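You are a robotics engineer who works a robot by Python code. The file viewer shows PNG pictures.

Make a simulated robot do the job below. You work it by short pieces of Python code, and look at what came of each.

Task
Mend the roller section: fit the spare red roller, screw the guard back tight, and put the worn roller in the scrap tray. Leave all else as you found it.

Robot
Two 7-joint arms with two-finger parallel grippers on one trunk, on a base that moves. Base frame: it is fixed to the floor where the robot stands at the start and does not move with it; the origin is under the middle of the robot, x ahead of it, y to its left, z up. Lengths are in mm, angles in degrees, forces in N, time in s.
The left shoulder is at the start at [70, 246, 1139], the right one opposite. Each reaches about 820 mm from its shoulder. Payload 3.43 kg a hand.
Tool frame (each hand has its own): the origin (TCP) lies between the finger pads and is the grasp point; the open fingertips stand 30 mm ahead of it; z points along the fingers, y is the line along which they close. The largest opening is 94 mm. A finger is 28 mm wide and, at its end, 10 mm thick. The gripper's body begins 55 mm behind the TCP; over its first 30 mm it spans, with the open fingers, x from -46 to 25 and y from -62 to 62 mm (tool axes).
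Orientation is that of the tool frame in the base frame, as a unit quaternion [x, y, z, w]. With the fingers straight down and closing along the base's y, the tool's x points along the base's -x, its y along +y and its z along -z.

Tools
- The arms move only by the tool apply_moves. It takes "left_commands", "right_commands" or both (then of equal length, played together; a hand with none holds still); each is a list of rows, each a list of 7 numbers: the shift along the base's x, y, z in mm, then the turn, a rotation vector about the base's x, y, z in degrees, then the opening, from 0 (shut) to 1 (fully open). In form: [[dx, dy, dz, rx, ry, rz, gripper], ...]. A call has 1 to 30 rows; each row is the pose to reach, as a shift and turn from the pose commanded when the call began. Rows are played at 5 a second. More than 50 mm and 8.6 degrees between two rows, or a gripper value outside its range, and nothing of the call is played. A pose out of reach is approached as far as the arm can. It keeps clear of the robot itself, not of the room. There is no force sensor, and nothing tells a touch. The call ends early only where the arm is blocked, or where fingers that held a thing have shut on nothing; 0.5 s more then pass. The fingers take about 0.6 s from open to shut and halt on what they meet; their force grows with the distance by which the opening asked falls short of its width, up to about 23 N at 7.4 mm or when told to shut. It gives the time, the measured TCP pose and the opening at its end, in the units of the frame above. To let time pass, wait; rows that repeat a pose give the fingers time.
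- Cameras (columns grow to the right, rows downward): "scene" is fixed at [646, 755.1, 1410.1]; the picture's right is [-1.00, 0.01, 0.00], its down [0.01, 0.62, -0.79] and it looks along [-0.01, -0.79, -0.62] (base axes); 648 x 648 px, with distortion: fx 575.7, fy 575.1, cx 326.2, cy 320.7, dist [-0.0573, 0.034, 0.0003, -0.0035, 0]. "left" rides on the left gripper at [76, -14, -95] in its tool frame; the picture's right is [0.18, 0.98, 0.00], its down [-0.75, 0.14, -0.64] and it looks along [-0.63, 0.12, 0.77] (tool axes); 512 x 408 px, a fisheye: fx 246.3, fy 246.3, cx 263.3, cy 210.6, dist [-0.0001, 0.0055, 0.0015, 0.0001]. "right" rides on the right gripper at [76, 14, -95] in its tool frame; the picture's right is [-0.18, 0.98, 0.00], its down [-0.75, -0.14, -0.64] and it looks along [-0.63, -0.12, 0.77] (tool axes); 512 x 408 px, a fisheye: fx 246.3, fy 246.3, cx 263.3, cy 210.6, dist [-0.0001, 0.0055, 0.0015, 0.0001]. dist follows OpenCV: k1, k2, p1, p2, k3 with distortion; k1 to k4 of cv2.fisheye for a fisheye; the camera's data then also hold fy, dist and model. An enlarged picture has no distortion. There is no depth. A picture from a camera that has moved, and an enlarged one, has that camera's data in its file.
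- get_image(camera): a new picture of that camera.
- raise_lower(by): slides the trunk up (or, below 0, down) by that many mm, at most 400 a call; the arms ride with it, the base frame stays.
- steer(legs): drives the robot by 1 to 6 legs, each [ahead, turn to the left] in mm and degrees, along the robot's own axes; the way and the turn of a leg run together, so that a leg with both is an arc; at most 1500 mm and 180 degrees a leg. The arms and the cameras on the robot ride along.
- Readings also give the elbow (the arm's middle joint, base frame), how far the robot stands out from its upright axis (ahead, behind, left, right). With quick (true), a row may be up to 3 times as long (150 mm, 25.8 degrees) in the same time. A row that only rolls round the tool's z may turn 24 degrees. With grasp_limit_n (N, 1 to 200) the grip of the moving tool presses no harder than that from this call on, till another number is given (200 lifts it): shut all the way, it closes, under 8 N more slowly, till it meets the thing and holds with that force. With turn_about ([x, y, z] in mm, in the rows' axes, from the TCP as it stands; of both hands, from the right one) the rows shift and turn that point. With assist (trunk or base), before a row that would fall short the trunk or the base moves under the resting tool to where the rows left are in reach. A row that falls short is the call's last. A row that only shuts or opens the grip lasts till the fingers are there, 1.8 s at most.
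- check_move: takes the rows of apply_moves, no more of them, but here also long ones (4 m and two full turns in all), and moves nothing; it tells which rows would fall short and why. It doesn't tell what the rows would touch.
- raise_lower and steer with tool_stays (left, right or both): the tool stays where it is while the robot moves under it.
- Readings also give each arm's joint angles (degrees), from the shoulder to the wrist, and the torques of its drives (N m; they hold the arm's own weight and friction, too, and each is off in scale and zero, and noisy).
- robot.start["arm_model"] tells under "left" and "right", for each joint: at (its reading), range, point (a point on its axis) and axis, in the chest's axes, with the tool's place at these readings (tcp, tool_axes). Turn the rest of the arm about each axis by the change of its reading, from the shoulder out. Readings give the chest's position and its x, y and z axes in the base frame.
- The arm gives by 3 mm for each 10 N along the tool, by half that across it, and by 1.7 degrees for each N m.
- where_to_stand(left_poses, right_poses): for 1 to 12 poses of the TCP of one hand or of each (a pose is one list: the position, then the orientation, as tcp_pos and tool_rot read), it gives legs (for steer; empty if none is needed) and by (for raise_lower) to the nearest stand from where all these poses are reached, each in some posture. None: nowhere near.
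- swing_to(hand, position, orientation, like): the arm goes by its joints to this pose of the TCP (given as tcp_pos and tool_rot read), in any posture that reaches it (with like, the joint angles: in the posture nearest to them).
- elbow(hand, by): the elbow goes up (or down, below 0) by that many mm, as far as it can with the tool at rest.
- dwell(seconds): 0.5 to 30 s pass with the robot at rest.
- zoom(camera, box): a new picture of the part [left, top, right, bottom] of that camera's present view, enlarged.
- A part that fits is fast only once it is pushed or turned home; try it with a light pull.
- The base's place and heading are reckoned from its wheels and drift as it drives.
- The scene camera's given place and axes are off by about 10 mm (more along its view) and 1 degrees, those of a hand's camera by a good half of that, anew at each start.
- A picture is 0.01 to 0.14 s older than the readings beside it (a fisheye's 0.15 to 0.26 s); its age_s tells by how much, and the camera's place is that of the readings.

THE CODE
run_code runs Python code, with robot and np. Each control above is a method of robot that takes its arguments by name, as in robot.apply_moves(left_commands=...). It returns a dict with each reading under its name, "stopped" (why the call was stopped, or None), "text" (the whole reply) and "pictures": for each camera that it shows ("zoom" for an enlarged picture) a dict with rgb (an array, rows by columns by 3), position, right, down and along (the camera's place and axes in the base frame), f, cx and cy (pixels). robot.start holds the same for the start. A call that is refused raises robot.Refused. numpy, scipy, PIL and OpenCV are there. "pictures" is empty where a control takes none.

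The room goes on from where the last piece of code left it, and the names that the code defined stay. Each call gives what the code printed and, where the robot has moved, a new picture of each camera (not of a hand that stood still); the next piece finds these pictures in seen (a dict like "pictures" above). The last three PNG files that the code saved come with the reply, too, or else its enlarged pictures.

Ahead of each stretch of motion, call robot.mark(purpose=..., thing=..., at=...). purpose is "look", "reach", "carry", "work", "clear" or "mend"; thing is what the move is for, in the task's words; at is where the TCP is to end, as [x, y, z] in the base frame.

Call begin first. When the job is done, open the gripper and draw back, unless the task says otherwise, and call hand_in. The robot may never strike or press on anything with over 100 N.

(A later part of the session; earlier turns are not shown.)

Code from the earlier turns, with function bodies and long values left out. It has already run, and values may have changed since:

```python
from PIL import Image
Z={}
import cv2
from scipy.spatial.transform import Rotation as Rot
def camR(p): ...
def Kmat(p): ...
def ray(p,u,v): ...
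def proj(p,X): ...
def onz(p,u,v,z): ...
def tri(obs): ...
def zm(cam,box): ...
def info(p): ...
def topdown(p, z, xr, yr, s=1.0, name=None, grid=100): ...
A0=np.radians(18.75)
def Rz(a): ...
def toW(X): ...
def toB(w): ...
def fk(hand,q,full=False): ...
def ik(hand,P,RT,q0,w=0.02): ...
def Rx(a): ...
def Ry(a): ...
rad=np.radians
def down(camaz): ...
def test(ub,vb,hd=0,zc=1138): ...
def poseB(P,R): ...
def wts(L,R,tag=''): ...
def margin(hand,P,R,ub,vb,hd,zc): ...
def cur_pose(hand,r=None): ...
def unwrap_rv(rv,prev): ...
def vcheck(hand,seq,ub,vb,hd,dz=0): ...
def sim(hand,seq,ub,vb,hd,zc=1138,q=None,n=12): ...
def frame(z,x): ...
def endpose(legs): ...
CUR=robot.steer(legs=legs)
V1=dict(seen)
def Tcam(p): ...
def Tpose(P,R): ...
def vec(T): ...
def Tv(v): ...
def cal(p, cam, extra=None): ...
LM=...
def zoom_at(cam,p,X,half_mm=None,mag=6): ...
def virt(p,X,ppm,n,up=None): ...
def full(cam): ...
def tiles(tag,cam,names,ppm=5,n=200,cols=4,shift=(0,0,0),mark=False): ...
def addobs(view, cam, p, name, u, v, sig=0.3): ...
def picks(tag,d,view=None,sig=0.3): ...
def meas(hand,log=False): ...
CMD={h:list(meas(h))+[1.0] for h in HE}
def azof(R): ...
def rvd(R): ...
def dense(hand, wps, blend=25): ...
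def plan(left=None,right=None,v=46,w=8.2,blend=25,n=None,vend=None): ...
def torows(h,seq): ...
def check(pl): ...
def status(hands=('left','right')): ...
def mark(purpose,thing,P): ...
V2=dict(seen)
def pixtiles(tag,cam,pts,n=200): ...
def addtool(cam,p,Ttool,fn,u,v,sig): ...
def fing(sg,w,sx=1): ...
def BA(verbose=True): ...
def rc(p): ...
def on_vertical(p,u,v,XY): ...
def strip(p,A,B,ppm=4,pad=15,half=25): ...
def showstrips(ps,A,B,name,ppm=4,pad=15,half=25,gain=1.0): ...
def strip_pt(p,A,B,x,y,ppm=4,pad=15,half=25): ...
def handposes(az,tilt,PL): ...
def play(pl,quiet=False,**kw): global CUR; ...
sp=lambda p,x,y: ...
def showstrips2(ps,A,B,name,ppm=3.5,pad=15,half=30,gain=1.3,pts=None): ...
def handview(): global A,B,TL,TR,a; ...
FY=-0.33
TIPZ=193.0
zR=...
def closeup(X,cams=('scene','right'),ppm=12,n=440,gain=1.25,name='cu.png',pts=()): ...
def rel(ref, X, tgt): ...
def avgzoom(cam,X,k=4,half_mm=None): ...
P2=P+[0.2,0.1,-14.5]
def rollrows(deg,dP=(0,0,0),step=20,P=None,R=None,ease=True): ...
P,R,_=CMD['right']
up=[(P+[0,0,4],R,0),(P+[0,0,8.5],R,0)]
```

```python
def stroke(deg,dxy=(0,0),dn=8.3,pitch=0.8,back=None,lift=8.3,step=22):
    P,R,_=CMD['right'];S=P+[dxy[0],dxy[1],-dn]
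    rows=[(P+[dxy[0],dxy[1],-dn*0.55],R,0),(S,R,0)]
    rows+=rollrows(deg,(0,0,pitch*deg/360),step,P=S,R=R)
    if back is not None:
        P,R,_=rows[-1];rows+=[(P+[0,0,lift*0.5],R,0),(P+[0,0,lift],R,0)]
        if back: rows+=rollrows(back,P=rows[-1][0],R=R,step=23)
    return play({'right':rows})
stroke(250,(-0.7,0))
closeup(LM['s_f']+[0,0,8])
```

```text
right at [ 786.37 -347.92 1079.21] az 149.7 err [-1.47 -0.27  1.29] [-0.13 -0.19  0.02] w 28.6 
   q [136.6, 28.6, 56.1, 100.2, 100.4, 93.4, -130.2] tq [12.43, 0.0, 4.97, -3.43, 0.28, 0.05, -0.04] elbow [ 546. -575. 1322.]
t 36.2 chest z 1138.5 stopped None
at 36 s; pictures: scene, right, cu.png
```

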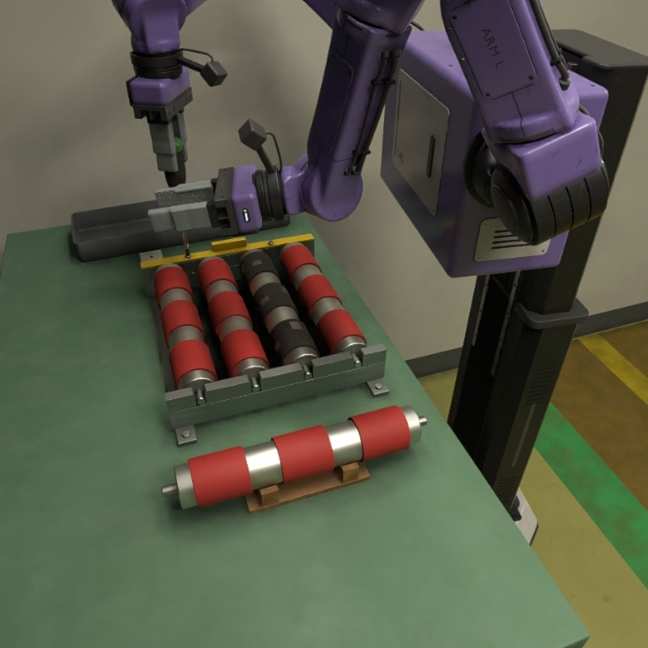

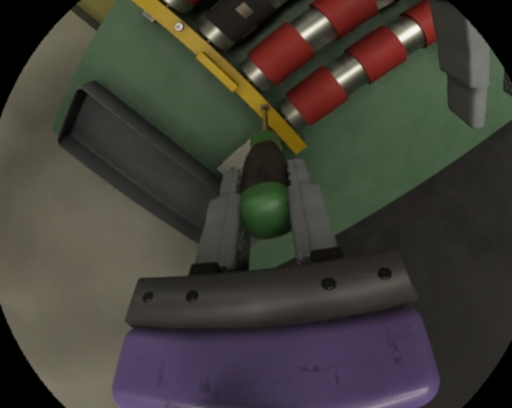

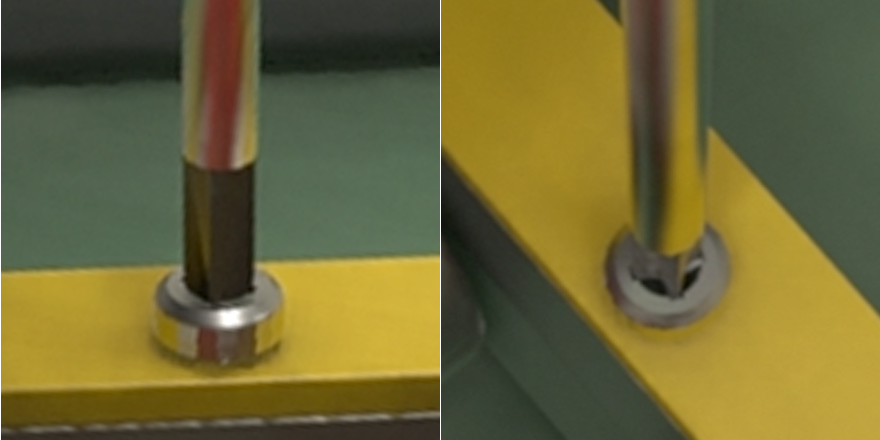

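```python
P,R,_=CMD['right']
up=[(P+[0,0,4],R,0),(P+[0,0,8.3],R,0)]
play({'right':up+rollrows(-270,P=up[-1][0],R=R,step=23)},quiet=True)
closeup(LM['s_f']+[0,0,8],name='cu0.png',ppm=9,n=300)
def headz(name,show=False):
    X=LM[name]+[0,0,8];p=full('scene');q=virt(zoom_at('scene',p,X),X,12,440,up=[0,0,1])
    u,v=proj(q,LM[name]);u=int(round(u));m=cv2.matchTemplate(q['rgb'][:,u-80:u+80].astype(np.float32),HT,cv2.TM_CCOEFF_NORMED,mask=HM)
    m[~np.isfinite(m)]=0;y,x=np.unravel_index(m.argmax(),m.shape)
    sc=v-proj(q,LM[name]+[0,0,1])[1];return round(float((v-(y+30))/sc),2),round(float(m.max()),2),round((x-10)/12,2)
q0=virt(cal(Z['a'],'scene'),LM['s_f']+[0,0,8],12,440,up=[0,0,1]);u0,v0=np.round(proj(q0,LM['s_f'])).astype(int)
HT=q0['rgb'][v0-30:v0+45,u0-70:u0+70].astype(np.float32);HM=np.zeros(HT.shape,np.float32);cv2.ellipse(HM,(69,33),(62,33),0,0,360,(1,1,1),-1);HM[:45,30:110]=0
h=headz('s_f');print(h)
if h[0]<2.5 and h[1]>0.6:
    stroke(270,back=0);print(headz('s_f'));closeup(LM['s_f']+[0,0,8],ppm=9,n=300)
```

```text
(1.31, 0.94, np.float64(-0.08))
right at [ 787.39 -349.28 1085.93] az 149.4 err [-0.45 -1.64 -0.9 ] [ 0.39  0.13 -0.23] w 28.6 
   q [136.5, 29.1, 57.0, 99.6, 100.2, 94.9, -131.1] tq [16.0, -0.19, 6.23, -5.04, 0.08, 0.09, -0.05] elbow [ 546. -577. 1319.]
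t 44.0 chest z 1139.5 stopped None
(2.09, 0.95, np.float64(0.0))
at 44 s; pictures: scene, right, cu0.png, cu.png
```

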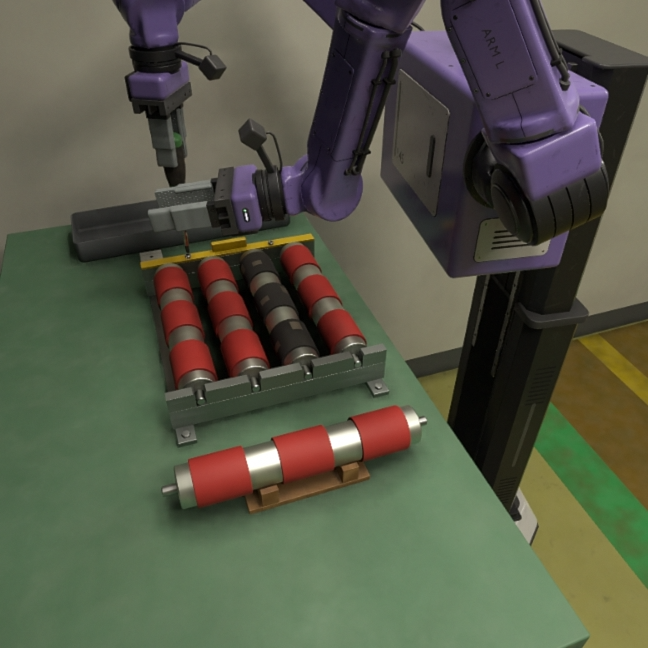

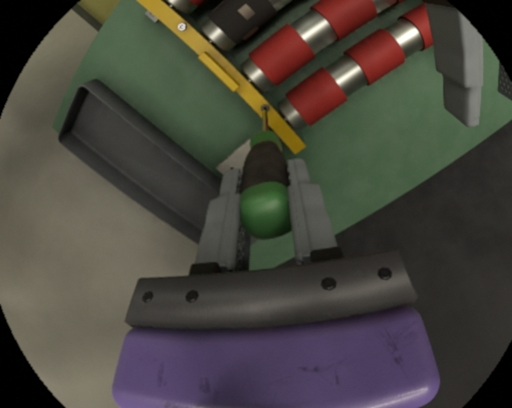

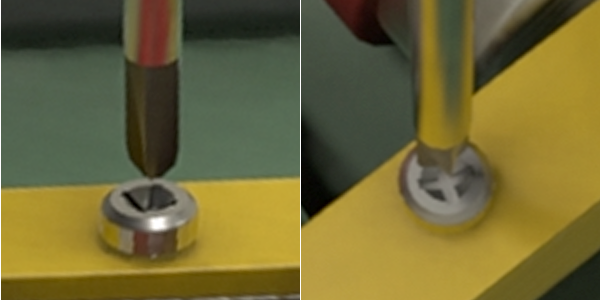

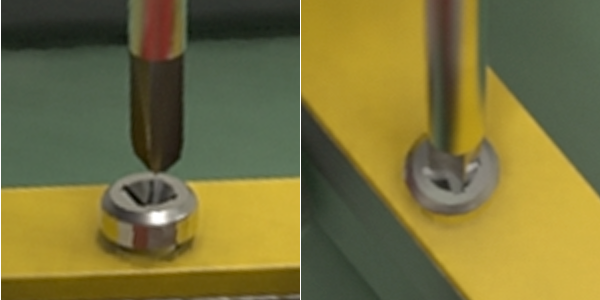

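```python
def cycle(deg,pitch=1.0,dn=8.3,lift=8.3,dxy=(0,0),back=None):
    P,R,_=CMD['right'];rows=rollrows(-deg if back is None else back,P=P,R=R,step=23);R=rows[-1][1]
    play({'right':rows},quiet=True)
    S=P+[dxy[0],dxy[1],-dn];rows=[(P+[dxy[0],dxy[1],-dn*0.55],R,0),(S,R,0)]+rollrows(deg,(0,0,pitch*deg/360),22,P=S,R=R)
    P,R,_=rows[-1]
    if lift: rows+=[(P+[0,0,lift*0.5],R,0),(P+[0,0,lift],R,0)]
    return play({'right':rows},quiet=True)
h0=2.09
for i in range(3):
    ok=cycle(270,dn=8.1 if i==0 else 8.3);h=headz('s_f');print(ok,h,CUR['right_gripper_width'],CMD['right'][0])
    if not ok or abs(h[0]-h0-0.75)>0.3 or h[1]<0.7: break
    h0=h[0]
closeup(LM['s_f']+[0,0,8],ppm=9,n=300)
```

```text
True (2.77, 0.94, np.float64(-0.08)) 28.6 [ 787.84 -347.65 1087.77]
True (3.55, 0.93, np.float64(-0.08)) 28.6 [ 787.84 -347.65 1088.52]
True (4.33, 0.94, np.float64(-0.08)) 28.6 [ 787.84 -347.65 1089.27]
at 66 s; pictures: scene, cu.png
```

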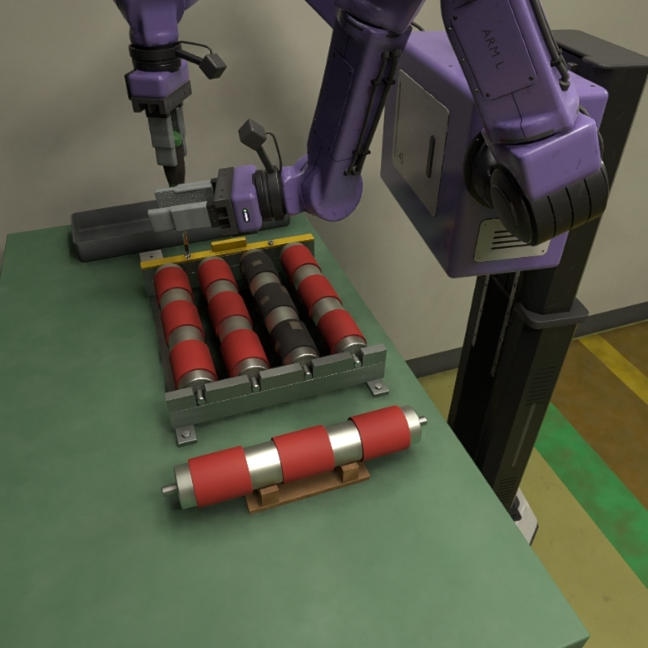

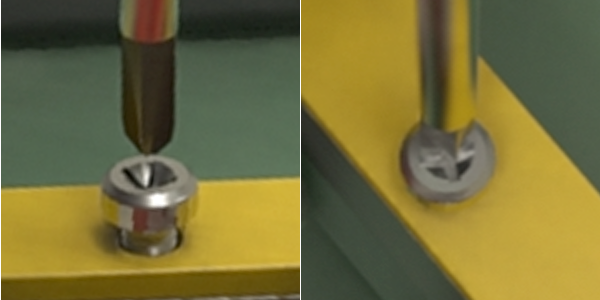

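```python
for i in range(3):
    ok=cycle(270);h=headz('s_f');print(ok,h,CUR['right_gripper_width'],CMD['right'][0])
    if not ok or abs(h[0]-h0-0.75)>0.25 or h[1]<0.7: break
    h0=h[0]
closeup(LM['s_f']+[0,0,8],ppm=9,n=340);status(['right'])
```

```text
True (5.11, 0.93, np.float64(-0.08)) 28.6 [ 787.84 -347.65 1090.02]
True (5.01, 0.93, np.float64(0.25)) 28.6 [ 787.84 -347.65 1090.77]
right at [ 787.54 -347.78 1089.97] az 149.6 err [-0.3  -0.13 -0.81] [ 0.08 -0.14 -0.06] w 28.6 
   q [137.2, 28.8, 56.9, 99.5, 100.3, 95.1, -131.1] tq [15.53, -0.28, 6.12, -5.1, 0.05, 0.08, 0.0] elbow [ 541. -575. 1322.]
t 80.6 chest z 1138.7 stopped None
at 81 s; pictures: scene, cu.png
```

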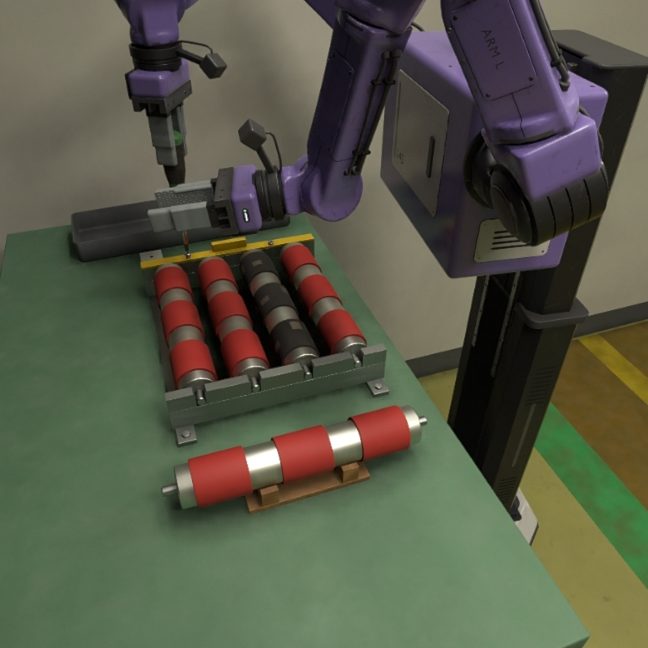

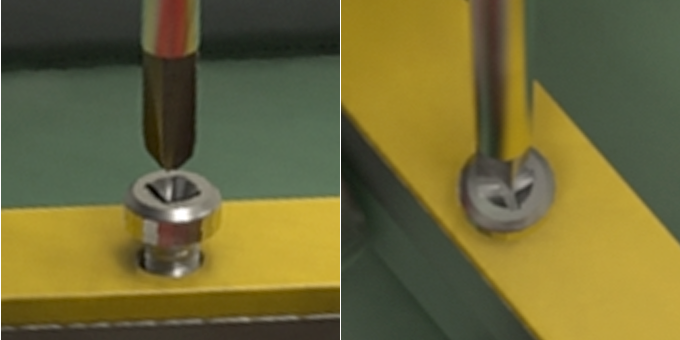

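```python
zRc=rc(zR)
for (u1,v1),(u2,v2) in (((100,206),(100,184)),((400,147),(400,124))):
    X=onz(zRc,u1,v1,883.7);o,d=ray(zRc,u2,v2);Y=o+d*(X[1]-o[1])/d[1];print(X,Y)
r1b=cal(Z['R1b'],'right');l5=cal(Z['l5'],'left');r1=cal(Z['r1'],'right')
def crop(p,u,v,h,s=6): return np.array(Image.fromarray(p['rgb']).crop((u-h,v-h,u+h,v+h)).resize((400,400),Image.BICUBIC))
ims=[crop(r1b,140,60,70),crop(l5,130,125,70),crop(r1,80,320,50)]
ims2=[crop(cal(Z['a'],'scene'),110,370,100),crop(cal(Z['c'],'scene'),500,290,100),crop(zRc,90,200,100)]
Image.fromarray((255*(np.vstack([np.hstack(ims),np.hstack(ims2)])/255.)**0.75).astype(np.uint8)).save('gp.png')
```

```text
[ 821.86 -368.78  883.7 ] [ 824.04 -368.78  861.04]
[ 750.09 -367.48  883.7 ] [ 747.87 -367.48  861.04]
at 81 s; pictures: gp.png
```

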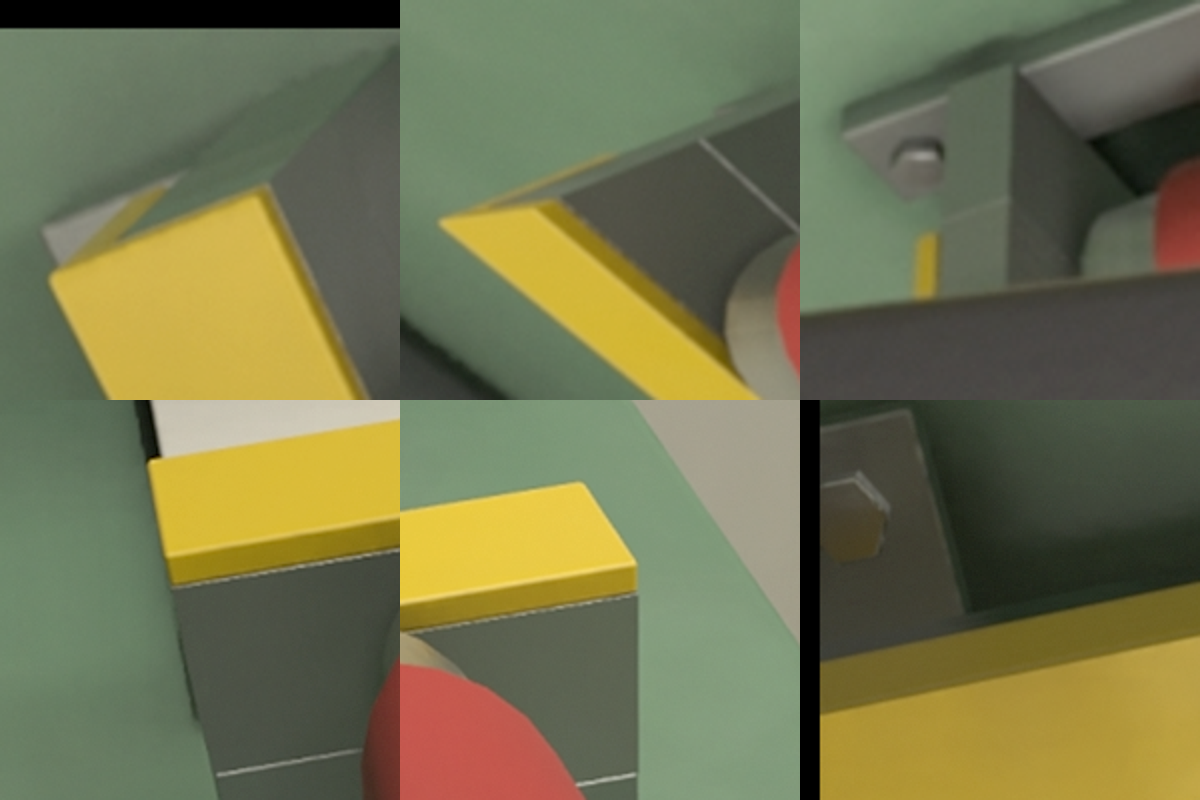

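```python
p2=cal(V2['right'],'right');p1=cal(V1['right'],'right')
print('wall foot',onz(p1,125,0,0),onz(p1,160,68,0),onz(p2,70,197,0),onz(p2,184,156,0))
def body():
    ax=np.array(CUR['chest axes']);c=toW(CUR['chest position']);return c[0],c[1],np.degrees(np.arctan2(ax[0,1],ax[0,0])-A0),c[2]
print(body())
def simh(hand,seq,n=8): return sim(hand,seq,*body(),q=CUR[hand+'_joint angles'],n=n)
N_=LM['s_n']+[0,0,TIPZ+10];F_=CMD['right'][0]
simh('right',[('a',F_+(N_-F_)*f+[0,0,25*(f<1)],down(150-240*f)) for f in(.33,.66,1)]+[('s',N_,down(a)) for a in(0,90,150,60,-30,-120)]);
```

```text
wall foot [  60.03 -761.04    0.  ] [ 477.75 -745.47    0.  ] [-976.   -736.85    0.  ] [ 106.18 -761.5     0.  ]
(np.float64(333.3842950789594), np.float64(-176.10894865027535), np.float64(-7.8266031042545245), np.float64(1138.7))
right a [147.  32.  54. 108. 106.  95. -51.] err 0.0 min|j6| 95 turn 79 elbow [ 503. -582. 1347.] wrist [ 740. -348. 1306.]
right a [158.  33.  48. 118. 114.  90.  31.] err 0.0 min|j6| 90 turn 79 elbow [ 461. -583. 1368.] wrist [ 692. -348. 1305.]
right a [170.  31.  40. 130. 124.  79. 115.] err 0.0 min|j6| 79 turn 82 elbow [ 417. -572. 1388.] wrist [ 643. -348. 1280.]
right s [160.  39.  49. 130. 112.  87.  31.] err 0.0 min|j6| 80 turn 90 elbow [ 444. -608. 1357.] wrist [ 643. -348. 1280.]
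right s [153.  43.  56. 130. 106.  92. -57.] err 0.0 min|j6| 88 turn 90 elbow [ 460. -624. 1335.] wrist [ 643. -348. 1280.]
right s [ 150.   45.   60.  130.  102.   95. -117.] err 0.0 min|j6| 93 turn 60 elbow [ 468. -631. 1324.] wrist [ 643. -348. 1280.]
right s [156.  42.  54. 130. 108.  90. -28.] err 0.0 min|j6| 90 turn 90 elbow [ 455. -619. 1342.] wrist [ 643. -348. 1280.]
right s [164.  37.  46. 130. 117.  84.  59.] err 0.0 min|j6| 84 turn 90 elbow [ 434. -596. 1369.] wrist [ 643. -348. 1280.]
right s [170.  31.  40. 130. 124.  79. 145.] err 0.0 min|j6| 79 turn 90 elbow [ 417. -572. 1388.] wrist [ 643. -348. 1280.]
at 81 s; pictures: none, as the robot has not moved
```

```python
FAR_XY=CMD['right'][0][:2].copy()
goal=np.r_[FAR_XY+(LM['s_n']-LM['s_f'])[:2],1087.0]
def hop(goal,deg,h=24,step=20):
    P,R,_=CMD['right'];rows=rollrows(deg,P=P,R=R,step=step);n=len(rows);out=[]
    for i,(_,r,g) in enumerate(rows):
        t=(i+1)/n;s=t*t*(3-2*t);out.append((P+(goal-P)*s+[0,0,h*np.sin(np.pi*t)**0.8 if t<1 else 0],r,0))
    return out
rows=hop(goal,-90+FY-azof(CMD['right'][1]))
print([np.round(p+[0,0,-194]) for p,_,_ in rows])
r=check({'right':rows+rollrows(290,P=goal-[0,0,9],R=rows[-1][1],step=40)})
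if 'short' not in r['text']:
    mark('carry','screwdriver, to the near screw of the guard',goal)
    try: play({'right':rows})
    except robot.Refused as e:
        print(e);play({'right':rows},quick=True)
    closeup(LM['s_n']+[0,0,8]);print(headz('s_n'))
```

```text
[array([ 785., -348.,  904.]), array([ 779., -348.,  910.]), array([ 768., -348.,  914.]), array([ 755., -347.,  916.]), array([ 740., -347.,  918.]), array([ 724., -347.,  919.]), array([ 707., -347.,  919.]), array([ 691., -347.,  917.]), array([ 676., -347.,  914.]), array([ 663., -347.,  911.]), array([ 652., -347.,  906.]), array([ 646., -347.,  901.]), array([ 643., -347.,  893.])]
22 rows: every row is in reach
row 1 steps farther than a row can; nothing moved
right at [ 643.16 -348.33 1085.18] az -90.4 err [ 0.03 -1.55 -1.82] [-0.11 -0.11 -0.12] w 28.6 
   q [152.2, 42.9, 57.1, 130.3, 104.9, 91.7, 124.5] tq [10.28, -0.95, 4.69, -4.86, -0.04, -0.02, 0.07] elbow [ 463. -624. 1331.]
t 83.7 chest z 1139.2 stopped None
(0.29, 0.79, np.float64(-0.42))
at 84 s; pictures: scene, right, cu.png
```

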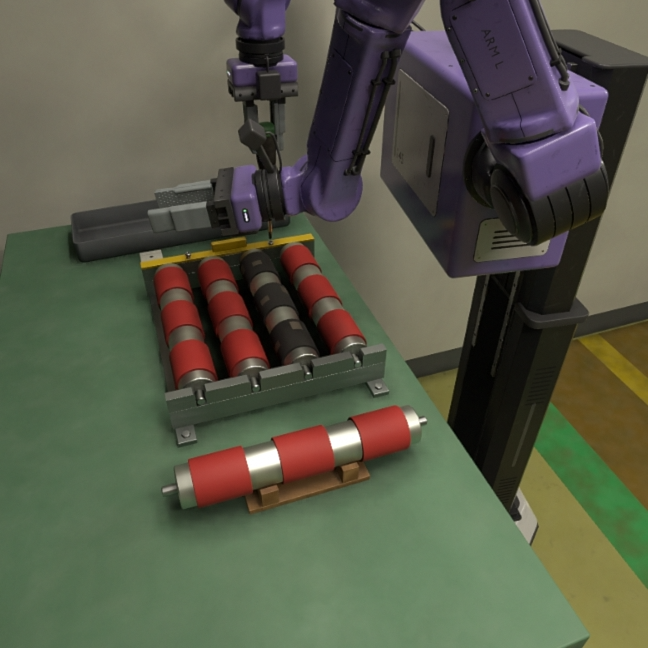

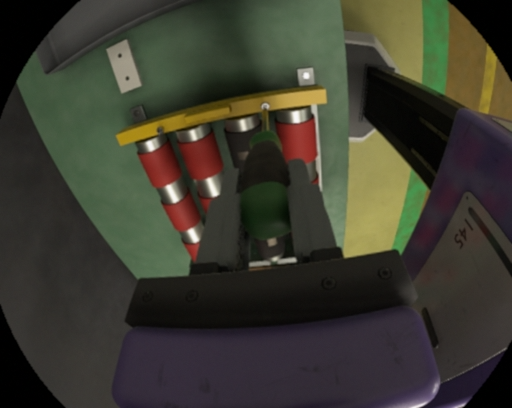

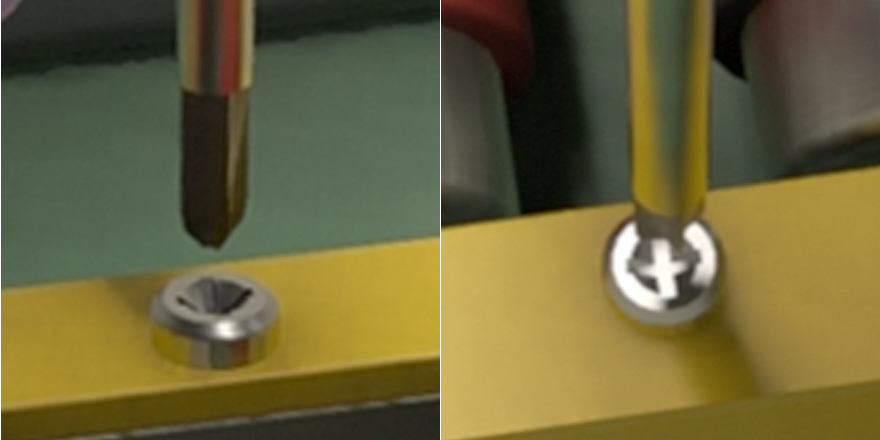

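```python
print(rel({'scene':(214,298),'right':(663,268)},LM['s_n'],{'scene':(216,247),'right':(668,250)}))
HTS={'s_f':(HT,HM)}
q0=virt(cal(Z['c'],'scene'),LM['s_n']+[0,0,8],12,440,up=[0,0,1]);u0,v0=np.round(proj(q0,LM['s_n'])).astype(int)
HM2=np.zeros(HT.shape,np.float32);cv2.ellipse(HM2,(65,31),(62,33),0,0,360,(1,1,1),-1);HM2[:43,26:106]=0
HTS['s_n']=(q0['rgb'][v0-30:v0+45,u0-70:u0+70].astype(np.float32),HM2)
def headz(name):
    X=LM[name]+[0,0,8];p=full('scene');q=virt(zoom_at('scene',p,X),X,12,440,up=[0,0,1])
    u,v=proj(q,LM[name]);u=int(round(u));m=cv2.matchTemplate(q['rgb'][:,u-110:u+110].astype(np.float32),HTS[name][0],cv2.TM_CCOEFF_NORMED,mask=HTS[name][1])
    m[~np.isfinite(m)]=0;y,x=np.unravel_index(m.argmax(),m.shape)
    sc=v-proj(q,LM[name]+[0,0,1])[1];return round(float((round(v)-(y+30))/sc),2),round(float(m.max()),2),round(float(x-40)/12,2)
mark('work','near screw of the guard',CMD['right'][0]-[0,0,9.8])
stroke(270,(0.3,0),dn=9.8,pitch=1.0,back=0);h=headz('s_n');print(h);h0=h[0]
if abs(h0-0.72)<0.25:
    for i in range(3):
        ok=cycle(270);h=headz('s_n');print(ok,h,CUR['right_gripper_width'],CMD['right'][0],toW(CUR['right_elbow']))
        if not ok or abs(h[0]-h0-0.75)>0.25 or h[1]<0.7: break
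        h0=h[0]
closeup(LM['s_n']+[0,0,8],ppm=9,n=340)
```

```text
(array([0.15, 0.09, 4.99]), [0.29, 0.29])
right at [ 642.46 -346.81 1085.51] az 179.6 err [-0.97 -0.02 -0.74] [-0.03  0.3  -0.06] w 28.6 
   q [140.5, 46.9, 67.9, 130.2, 95.6, 99.9, -143.9] tq [10.92, -1.75, 5.55, -4.66, 0.11, 0.08, -0.03] elbow [ 488. -644. 1300.]
t 87.8 chest z 1139.2 stopped None
(0.48, 0.79, 0.0)
True (1.26, 0.81, 0.0) 28.6 [ 643.43 -346.78 1087.  ] [ 487.29 -643.27 1299.5 ]
True (2.03, 0.8, 0.0) 28.6 [ 643.43 -346.78 1087.75] [ 484.17 -640.31 1301.6 ]
True (2.8, 0.79, -0.08) 28.6 [ 643.43 -346.78 1088.5 ] [ 486.98 -641.69 1301.3 ]
at 110 s; pictures: scene, right, cu.png
```

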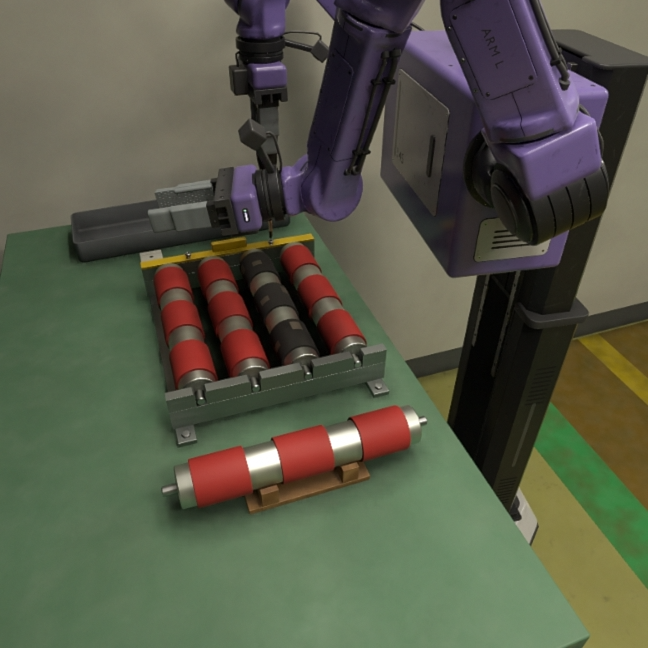

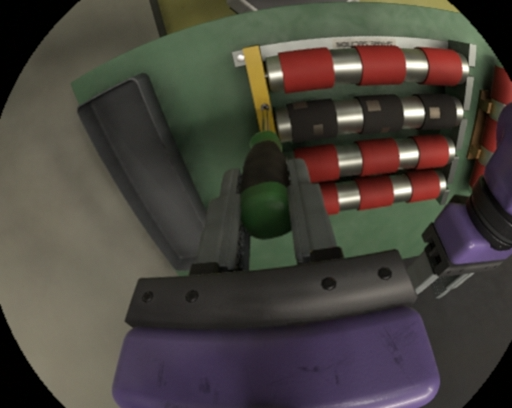

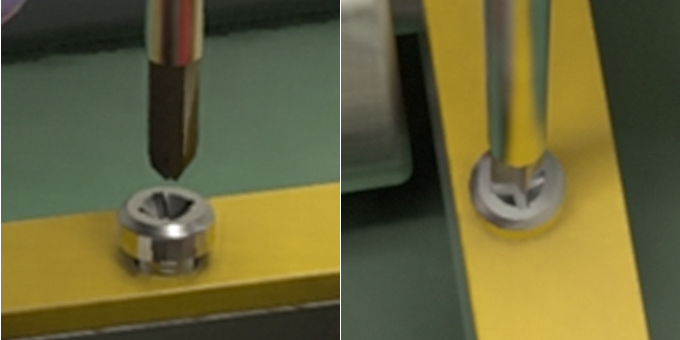

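```python
for i in range(3):
    ok=cycle(270);h=headz('s_n');print(ok,h,CUR['right_gripper_width'],CMD['right'][0])
    if not ok or abs(h[0]-h0-0.75)>0.25 or h[1]<0.7: break
    h0=h[0]
closeup(LM['s_n']+[0,0,8],ppm=14,n=440);print(headz('s_f'))
```

```text
True (3.48, 0.79, 0.0) 28.6 [ 643.43 -346.78 1089.25]
True (4.26, 0.78, 0.0) 28.6 [ 643.43 -346.78 1090.  ]
True (5.13, 0.76, 0.0) 28.6 [ 643.43 -346.78 1090.75]
(4.97, 0.92, 0.25)
at 131 s; pictures: scene, cu.png
```

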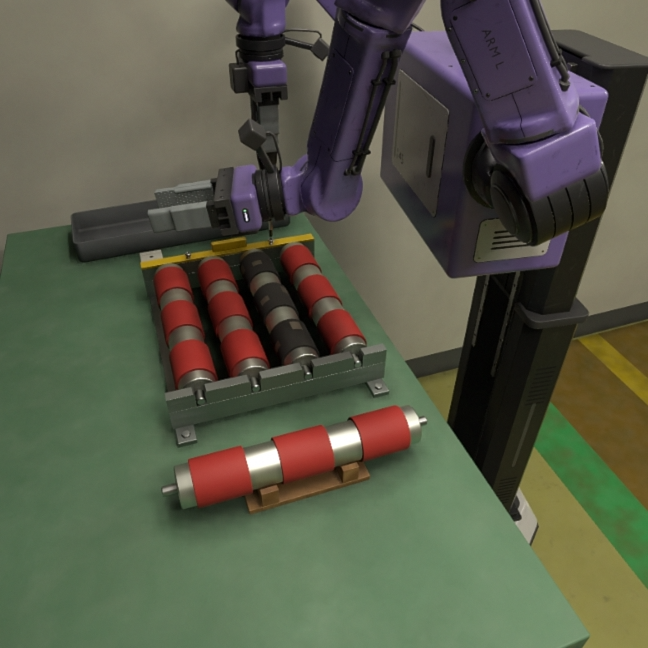

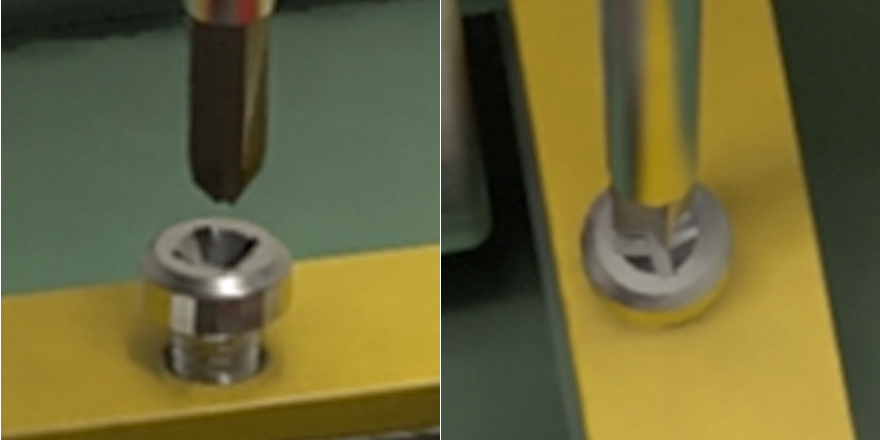

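```python
ok=cycle(270,pitch=0.3);print(ok,headz('s_n'));NEAR_XY=CMD['right'][0][:2].copy()
closeup(LM['s_n']+[0,0,8],ppm=14,n=440);status()
```

```text
True (5.13, 0.78, 0.25)
left at [ 805.89 -178.91 1063.4 ] az -16.1 err [-1.02  0.44  0.71] [ 0.12 -0.03 -0.09] w 46.8 
   q [156.5, -4.3, 35.9, 140.8, -125.2, -86.1, 7.4] tq [9.31, 3.83, 1.73, -3.78, -0.43, -0.63, -0.22] elbow [ 570.   -1. 1392.]
right at [ 643.82 -347.4  1090.39] az 179.7 err [ 0.39 -0.62 -0.58] [-0.    0.23  0.01] w 28.6 
   q [141.1, 46.8, 68.3, 129.6, 96.1, 100.6, -144.6] tq [10.94, -1.41, 5.64, -4.71, -0.02, 0.05, -0.04] elbow [ 489. -642. 1302.]
t 138.5 chest z 1137.5 stopped None
at 139 s; pictures: scene, cu.png
```

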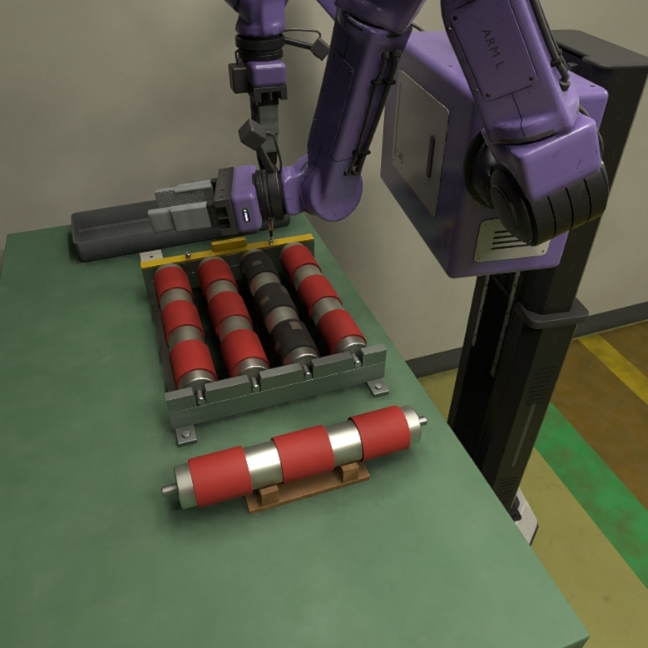

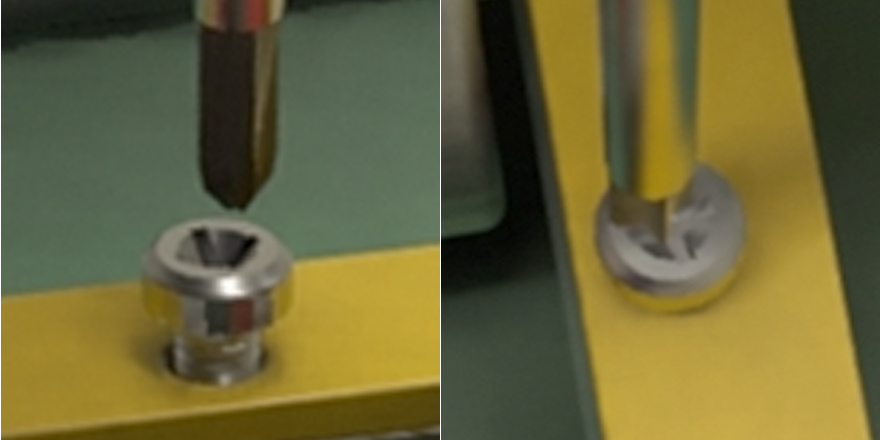

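```python
zb=cal(Z['b'],'scene')
b1,b2=onz(zb,103,384,883.7),onz(zb,378,339,883.7);print(b1,b2,on_vertical(zb,96,320,b1),on_vertical(zb,376,277,b2),onz(zb,91,301,903.7),onz(zb,366,259,903.7))
TAB=np.array([715.8,-355.8,916.5])
for P_,az in(([720,-520,1110],165),([780,-530,1110],165),([680,-500,1120],170)): simh('right',[('w',P_,down(az))])
Rl=CMD['left'][1]
for az in (0,180):
    print(az)
    simh('left',[('pre',TAB+[0,0,50],down(az)),('tab',TAB,down(az)),('park',TAB+[127,0,0],down(az)),('worn',[679,-195,960],down(90))],n=16)
simh('left',[('mid',[790,-250,1010],Rot.from_rotvec(rad(rvd(down(60)@Rl.T)*0.6)).as_matrix()@Rl),('pre',TAB+[0,0,50],down(0)),('tab',TAB,down(0))],n=12);
```

```text
[ 745.87 -352.71  883.7 ] [ 686.26 -351.94  883.7 ] [ 745.59 -352.68  899.33] [ 685.54 -351.8   898.96] [ 746.04 -353.24  903.7 ] [ 687.36 -351.79  903.7 ]
right w [ 149.   62.   50.  113.   79.  116. -169.] err 0.0 min|j6| 103 turn 15 elbow [ 431. -687. 1261.] wrist [ 720. -520. 1300.]
right w [ 148.   50.   42.   99.   90.  106. -172.] err 2.3 min|j6| 103 turn 15 elbow [ 467. -654. 1298.] wrist [ 779. -529. 1299.]
right w [ 154.   66.   52.  121.   79.  120. -170.] err 0.0 min|j6| 103 turn 10 elbow [ 413. -695. 1253.] wrist [ 680. -500. 1310.]
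0
left pre [121.  -8.  64.  86. -31. -79. -71.] err 0.0 min|j6| 56 turn 84 elbow [ 674.  -44. 1274.] wrist [ 716. -356. 1156.]
left tab [117. -10.  61.  86. -37. -73. -72.] err 0.0 min|j6| 73 turn 0 elbow [ 682.  -54. 1251.] wrist [ 716. -356. 1107.]
left park [105. -13.  59.  56. -33. -86. -88.] err 0.0 min|j6| 73 turn 0 elbow [ 694.  -68. 1195.] wrist [ 843. -356. 1107.]
left worn [152.   3.  43. 124. -20. -48.  -5.] err 0.0 min|j6| 48 turn 90 elbow [ 591.   30. 1383.] wrist [ 679. -195. 1150.]
180
left pre [ 161.  -23.   37.  107. -164.   43. -161.] err 84.7 min|j6| 4 turn 169 elbow [ 526.  -86. 1375.] wrist [ 706. -267. 1157.]
left tab [ 152.  -23.   35.  107. -164.   35. -161.] err 89.8 min|j6| 35 turn 0 elbow [ 562.  -90. 1356.] wrist [ 714. -261. 1110.]
left park [ 137.  -23.   21.   87. -164.   42. -172.] err 105.2 min|j6| 35 turn 0 elbow [ 617.  -92. 1312.] wrist [ 824. -247. 1098.]
left worn [ 170.  -23.   58.  144. -164.  -18. -172.] err 257.0 min|j6| 3 turn 90 elbow [ 478.  -86. 1388.] wrist [ 528. -168. 1066.]
left mid [142.  -1.  54. 110. -60. -71. -20.] err 0.0 min|j6| 70 turn 64 elbow [ 625.    3. 1354.] wrist [ 683. -269. 1166.]
left pre [115.  -6.  70.  86. -37. -85. -65.] err 0.0 min|j6| 72 turn 49 elbow [ 690.  -34. 1250.] wrist [ 716. -356. 1156.]
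left tab [111.  -7.  66.  86. -43. -79. -66.] err 0.0 min|j6| 79 turn 0 elbow [ 696.  -43. 1226.] wrist [ 716. -356. 1107.]
at 139 s; pictures: none, as the robot has not moved
```

```python
TAB=np.array([716.0,-356.3,916.0]);RTAB=down(FY);WAIT=np.array([800,-525,1115.])
Pr,Rr,_=CMD['right'];Pl,Rl,_=CMD['left']
simh('right',[('w',WAIT,down(145))])
Rm=Rot.from_rotvec(rad(rvd(down(30)@Rl.T)*0.7)).as_matrix()@Rl
pr=plan(right=[(Pr+[4,-6,22],Rr,0),(WAIT,down(145),0)],blend=15)['right']
pl=plan(left=[([765,-215,1005],Rm,0.4),(TAB+[0,0,62],RTAB,0.32),(TAB+[0,0,32],RTAB,0.32)],blend=30,vend=7)
pl['right']=pr+[pr[-1]]*(len(pl['left'])-len(pr));print(len(pr),len(pl['left']))
r=check(pl)
if 'short' not in r['text']:
    mark('reach','guard',TAB+[0,0,32]);play(pl)
```

```text
right w [ 140.   49.   51.   94.   85.  111. -154.] err 0.0 min|j6| 103 turn 35 elbow [ 490. -652. 1285.] wrist [ 800. -525. 1305.]
7 14
14 rows: every row is in reach
left at [ 715.47 -355.58  948.65] az -0.4 err [-0.53  0.72  0.65] [ 0.01 -0.04 -0.07] w 31.7 
   q [118.5, -8.2, 64.1, 86.2, -34.7, -77.5, -70.3] tq [13.99, 4.91, 7.08, -3.84, -0.21, 0.24, -0.21] elbow [ 681.  -45. 1259.]
right at [ 799.93 -526.54 1113.25] az 145.0 err [-0.07 -1.54 -1.75] [-0.04  0.31  0.01] w 28.6 
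   q [139.6, 48.4, 51.6, 93.6, 84.5, 110.8, -154.4] tq [14.81, -3.92, 6.97, -3.82, 0.04, -0.01, 0.02] elbow [ 489. -652. 1288.]
t 141.9 chest z 1137.1 stopped None
at 142 s; pictures: scene, right, left
```

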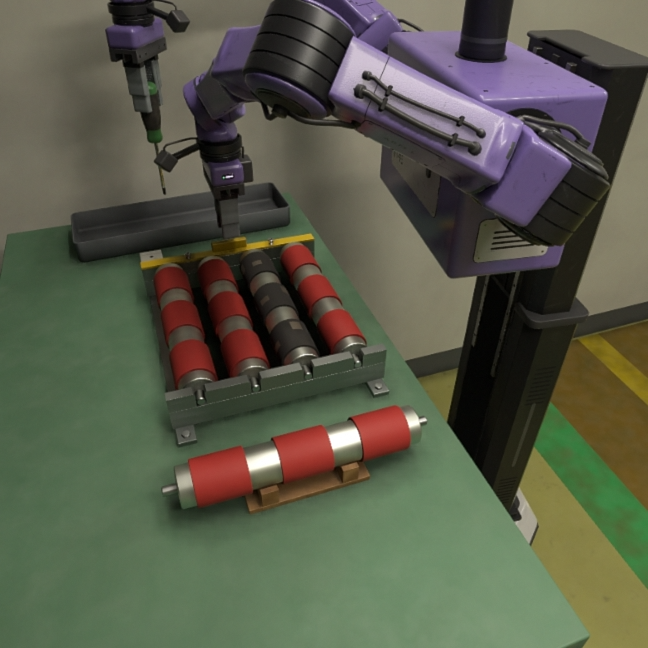

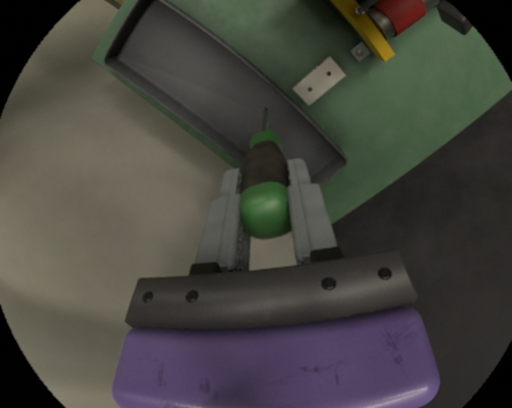

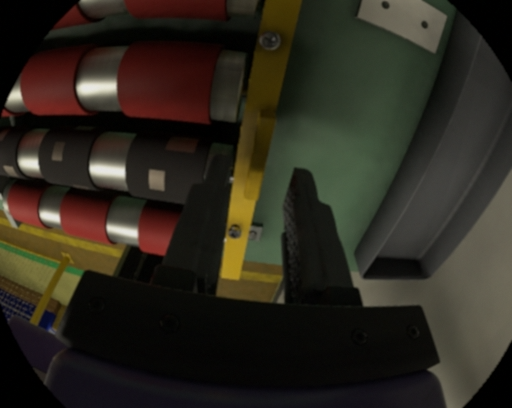

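```python
def plane(p,z,ur,vr,ppm,gain=1.3,lines_v=(),lines_u=()):
    # picture: right = +u, up = +v
    us=np.arange(ur[0],ur[1],1/ppm);vs=np.arange(vr[1],vr[0],-1/ppm);U,V=np.meshgrid(us,vs)
    uv=proj(p,np.c_[U.ravel(),V.ravel(),np.full(U.size,z)]).astype(np.float32)
    im=cv2.remap(np.ascontiguousarray(p['rgb']),uv[:,0].reshape(U.shape),uv[:,1].reshape(U.shape),cv2.INTER_CUBIC)
    im=np.clip(255*(im/255.)**(1/gain),0,255).astype(np.uint8)
    for v in lines_v: im[int(round((vr[1]-v)*ppm)),::5]=(255,0,255)
    for u in lines_u: im[::5,int(round((u-ur[0])*ppm))]=(255,0,255)
    im[0]=255;return im
zL=cal(zm('left',[115,10,395,290]),'left');GREF0=zL
Image.fromarray(np.vstack([plane(zL,883.7,(550,820),(-375,-325),4,lines_v=(-341.8,-360.8),lines_u=(565.6,643.3,788)),plane(zL,900,(550,820),(-375,-325),4,lines_v=(-356.3,),lines_u=(686,746))])).save('pl.png')
```

```text
at 142 s; pictures: pl.png
```

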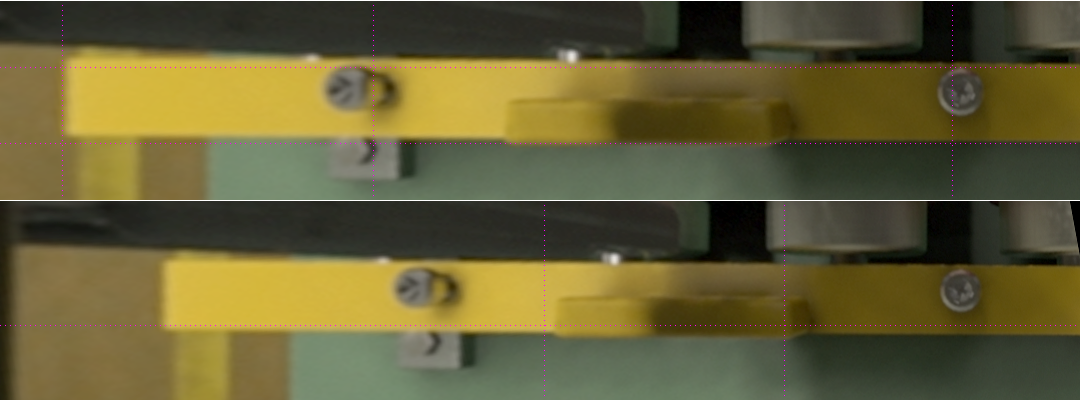

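```python
TAB=np.array([717.5,-354.9,915.8])
mark('reach','guard',TAB)
play(plan(left=[(TAB,RTAB,0.22)],vend=6))
GREF1=cal(zm('left',[115,10,395,290]),'left');GS0=[cal(zm('scene',[125,205,235,315]),'scene'),cal(zm('scene',[220,190,330,300]),'scene')]
play({'left':[(TAB,RTAB,0)]});TAB_MEAS=meas('left')
GREF2=cal(zm('left',[115,10,395,290]),'left');GS1=[cal(zm('scene',[125,205,235,315]),'scene'),cal(zm('scene',[220,190,330,300]),'scene')]
Image.fromarray(np.vstack([plane(q,883.7,(550,820),(-375,-325),4,lines_v=(-341.8,-360.8),lines_u=(565.6,643.3,788)) for q in (GREF1,GREF2)])).save('pl.png')
Image.fromarray(np.hstack([GS1[0]['rgb'][100:480],GS1[1]['rgb'][100:480]])).save('gs.png')
```

```text
left at [ 716.24 -355.1   916.66] az -0.4 err [-1.26 -0.2   0.86] [ 0.14 -0.01 -0.08] w 19.4 
   q [115.7, -9.5, 61.4, 85.8, -38.0, -73.8, -71.2] tq [14.82, 4.52, 7.2, -3.52, -0.16, 0.18, -0.22] elbow [ 681.  -50. 1247.]
t 143.1 chest z 1138.3 stopped None
left at [ 716.25 -355.06  916.74] az -0.4 err [-1.25 -0.16  0.94] [ 0.17 -0.01 -0.08] w 9.6 
   q [115.7, -9.5, 61.4, 85.7, -37.9, -73.9, -71.2] tq [14.5, 3.5, 7.08, -4.14, -0.21, 0.26, -0.18] elbow [ 684.  -54. 1247.]
t 143.7 chest z 1138.4 stopped None
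at 144 s; pictures: scene, left, pl.png, gs.png
```

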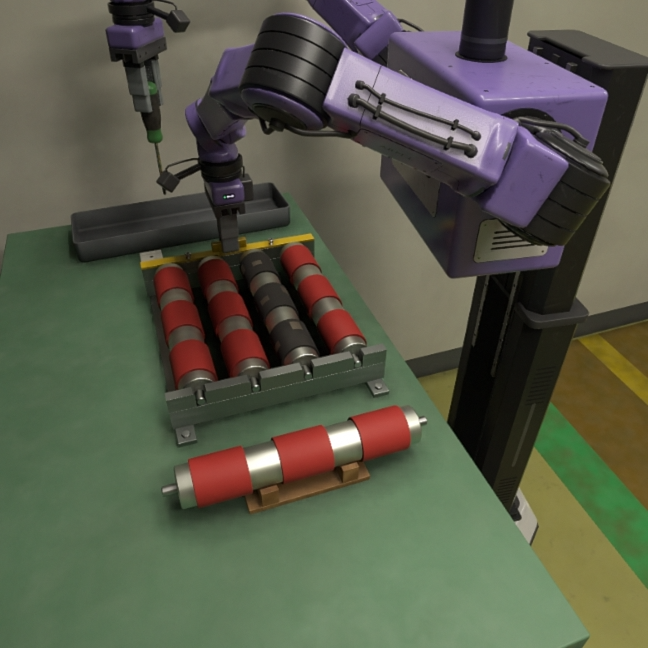

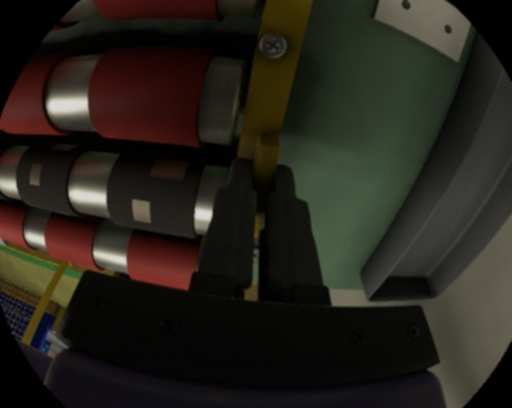

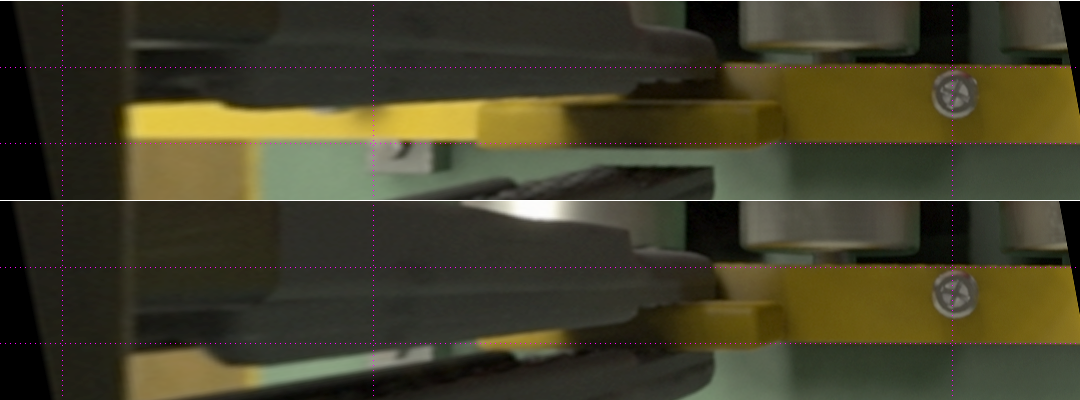

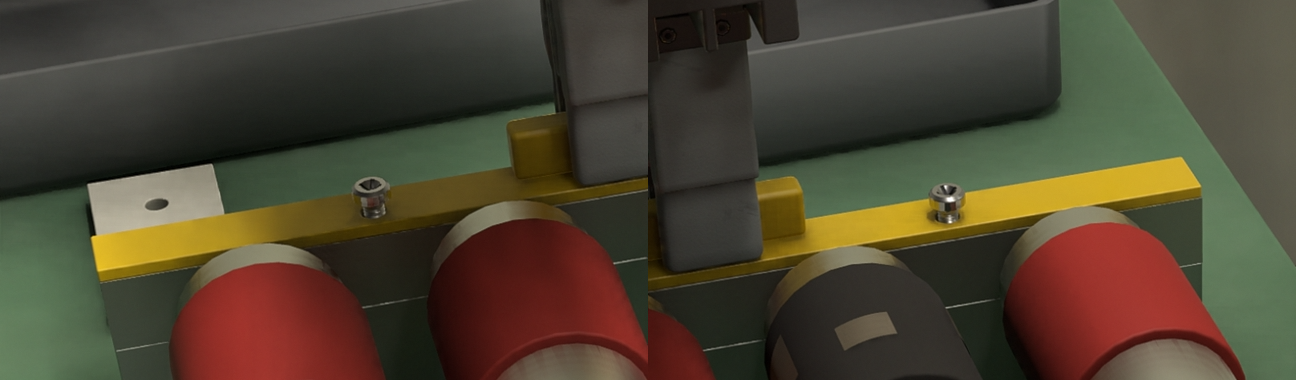

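```python
mark('carry','guard',TAB+[0,0,20])
play({'left':[(TAB+[0,0,d],RTAB,0) for d in (2,5,9,14,18,20)]})
def guardview(name='gs.png',boxes=([125,195,235,305],[220,185,330,295]),cut=(100,520)):
    g=[cal(zm('scene',b),'scene') for b in boxes];Image.fromarray(np.hstack([q['rgb'][cut[0]:cut[1]] for q in g])).save(name);return g
GS2=guardview()
```

```text
left at [ 717.   -354.65  935.32] az -0.5 err [-0.5   0.25 -0.48] [ 0.07 -0.05 -0.13] w 9.6 
   q [117.7, -8.7, 62.7, 86.1, -35.7, -75.8, -71.2] tq [15.49, 5.13, 7.93, -4.22, -0.09, 0.08, -0.23] elbow [ 680.  -47. 1257.]
t 145.3 chest z 1138.3 stopped None
at 145 s; pictures: scene, left, gs.png
```

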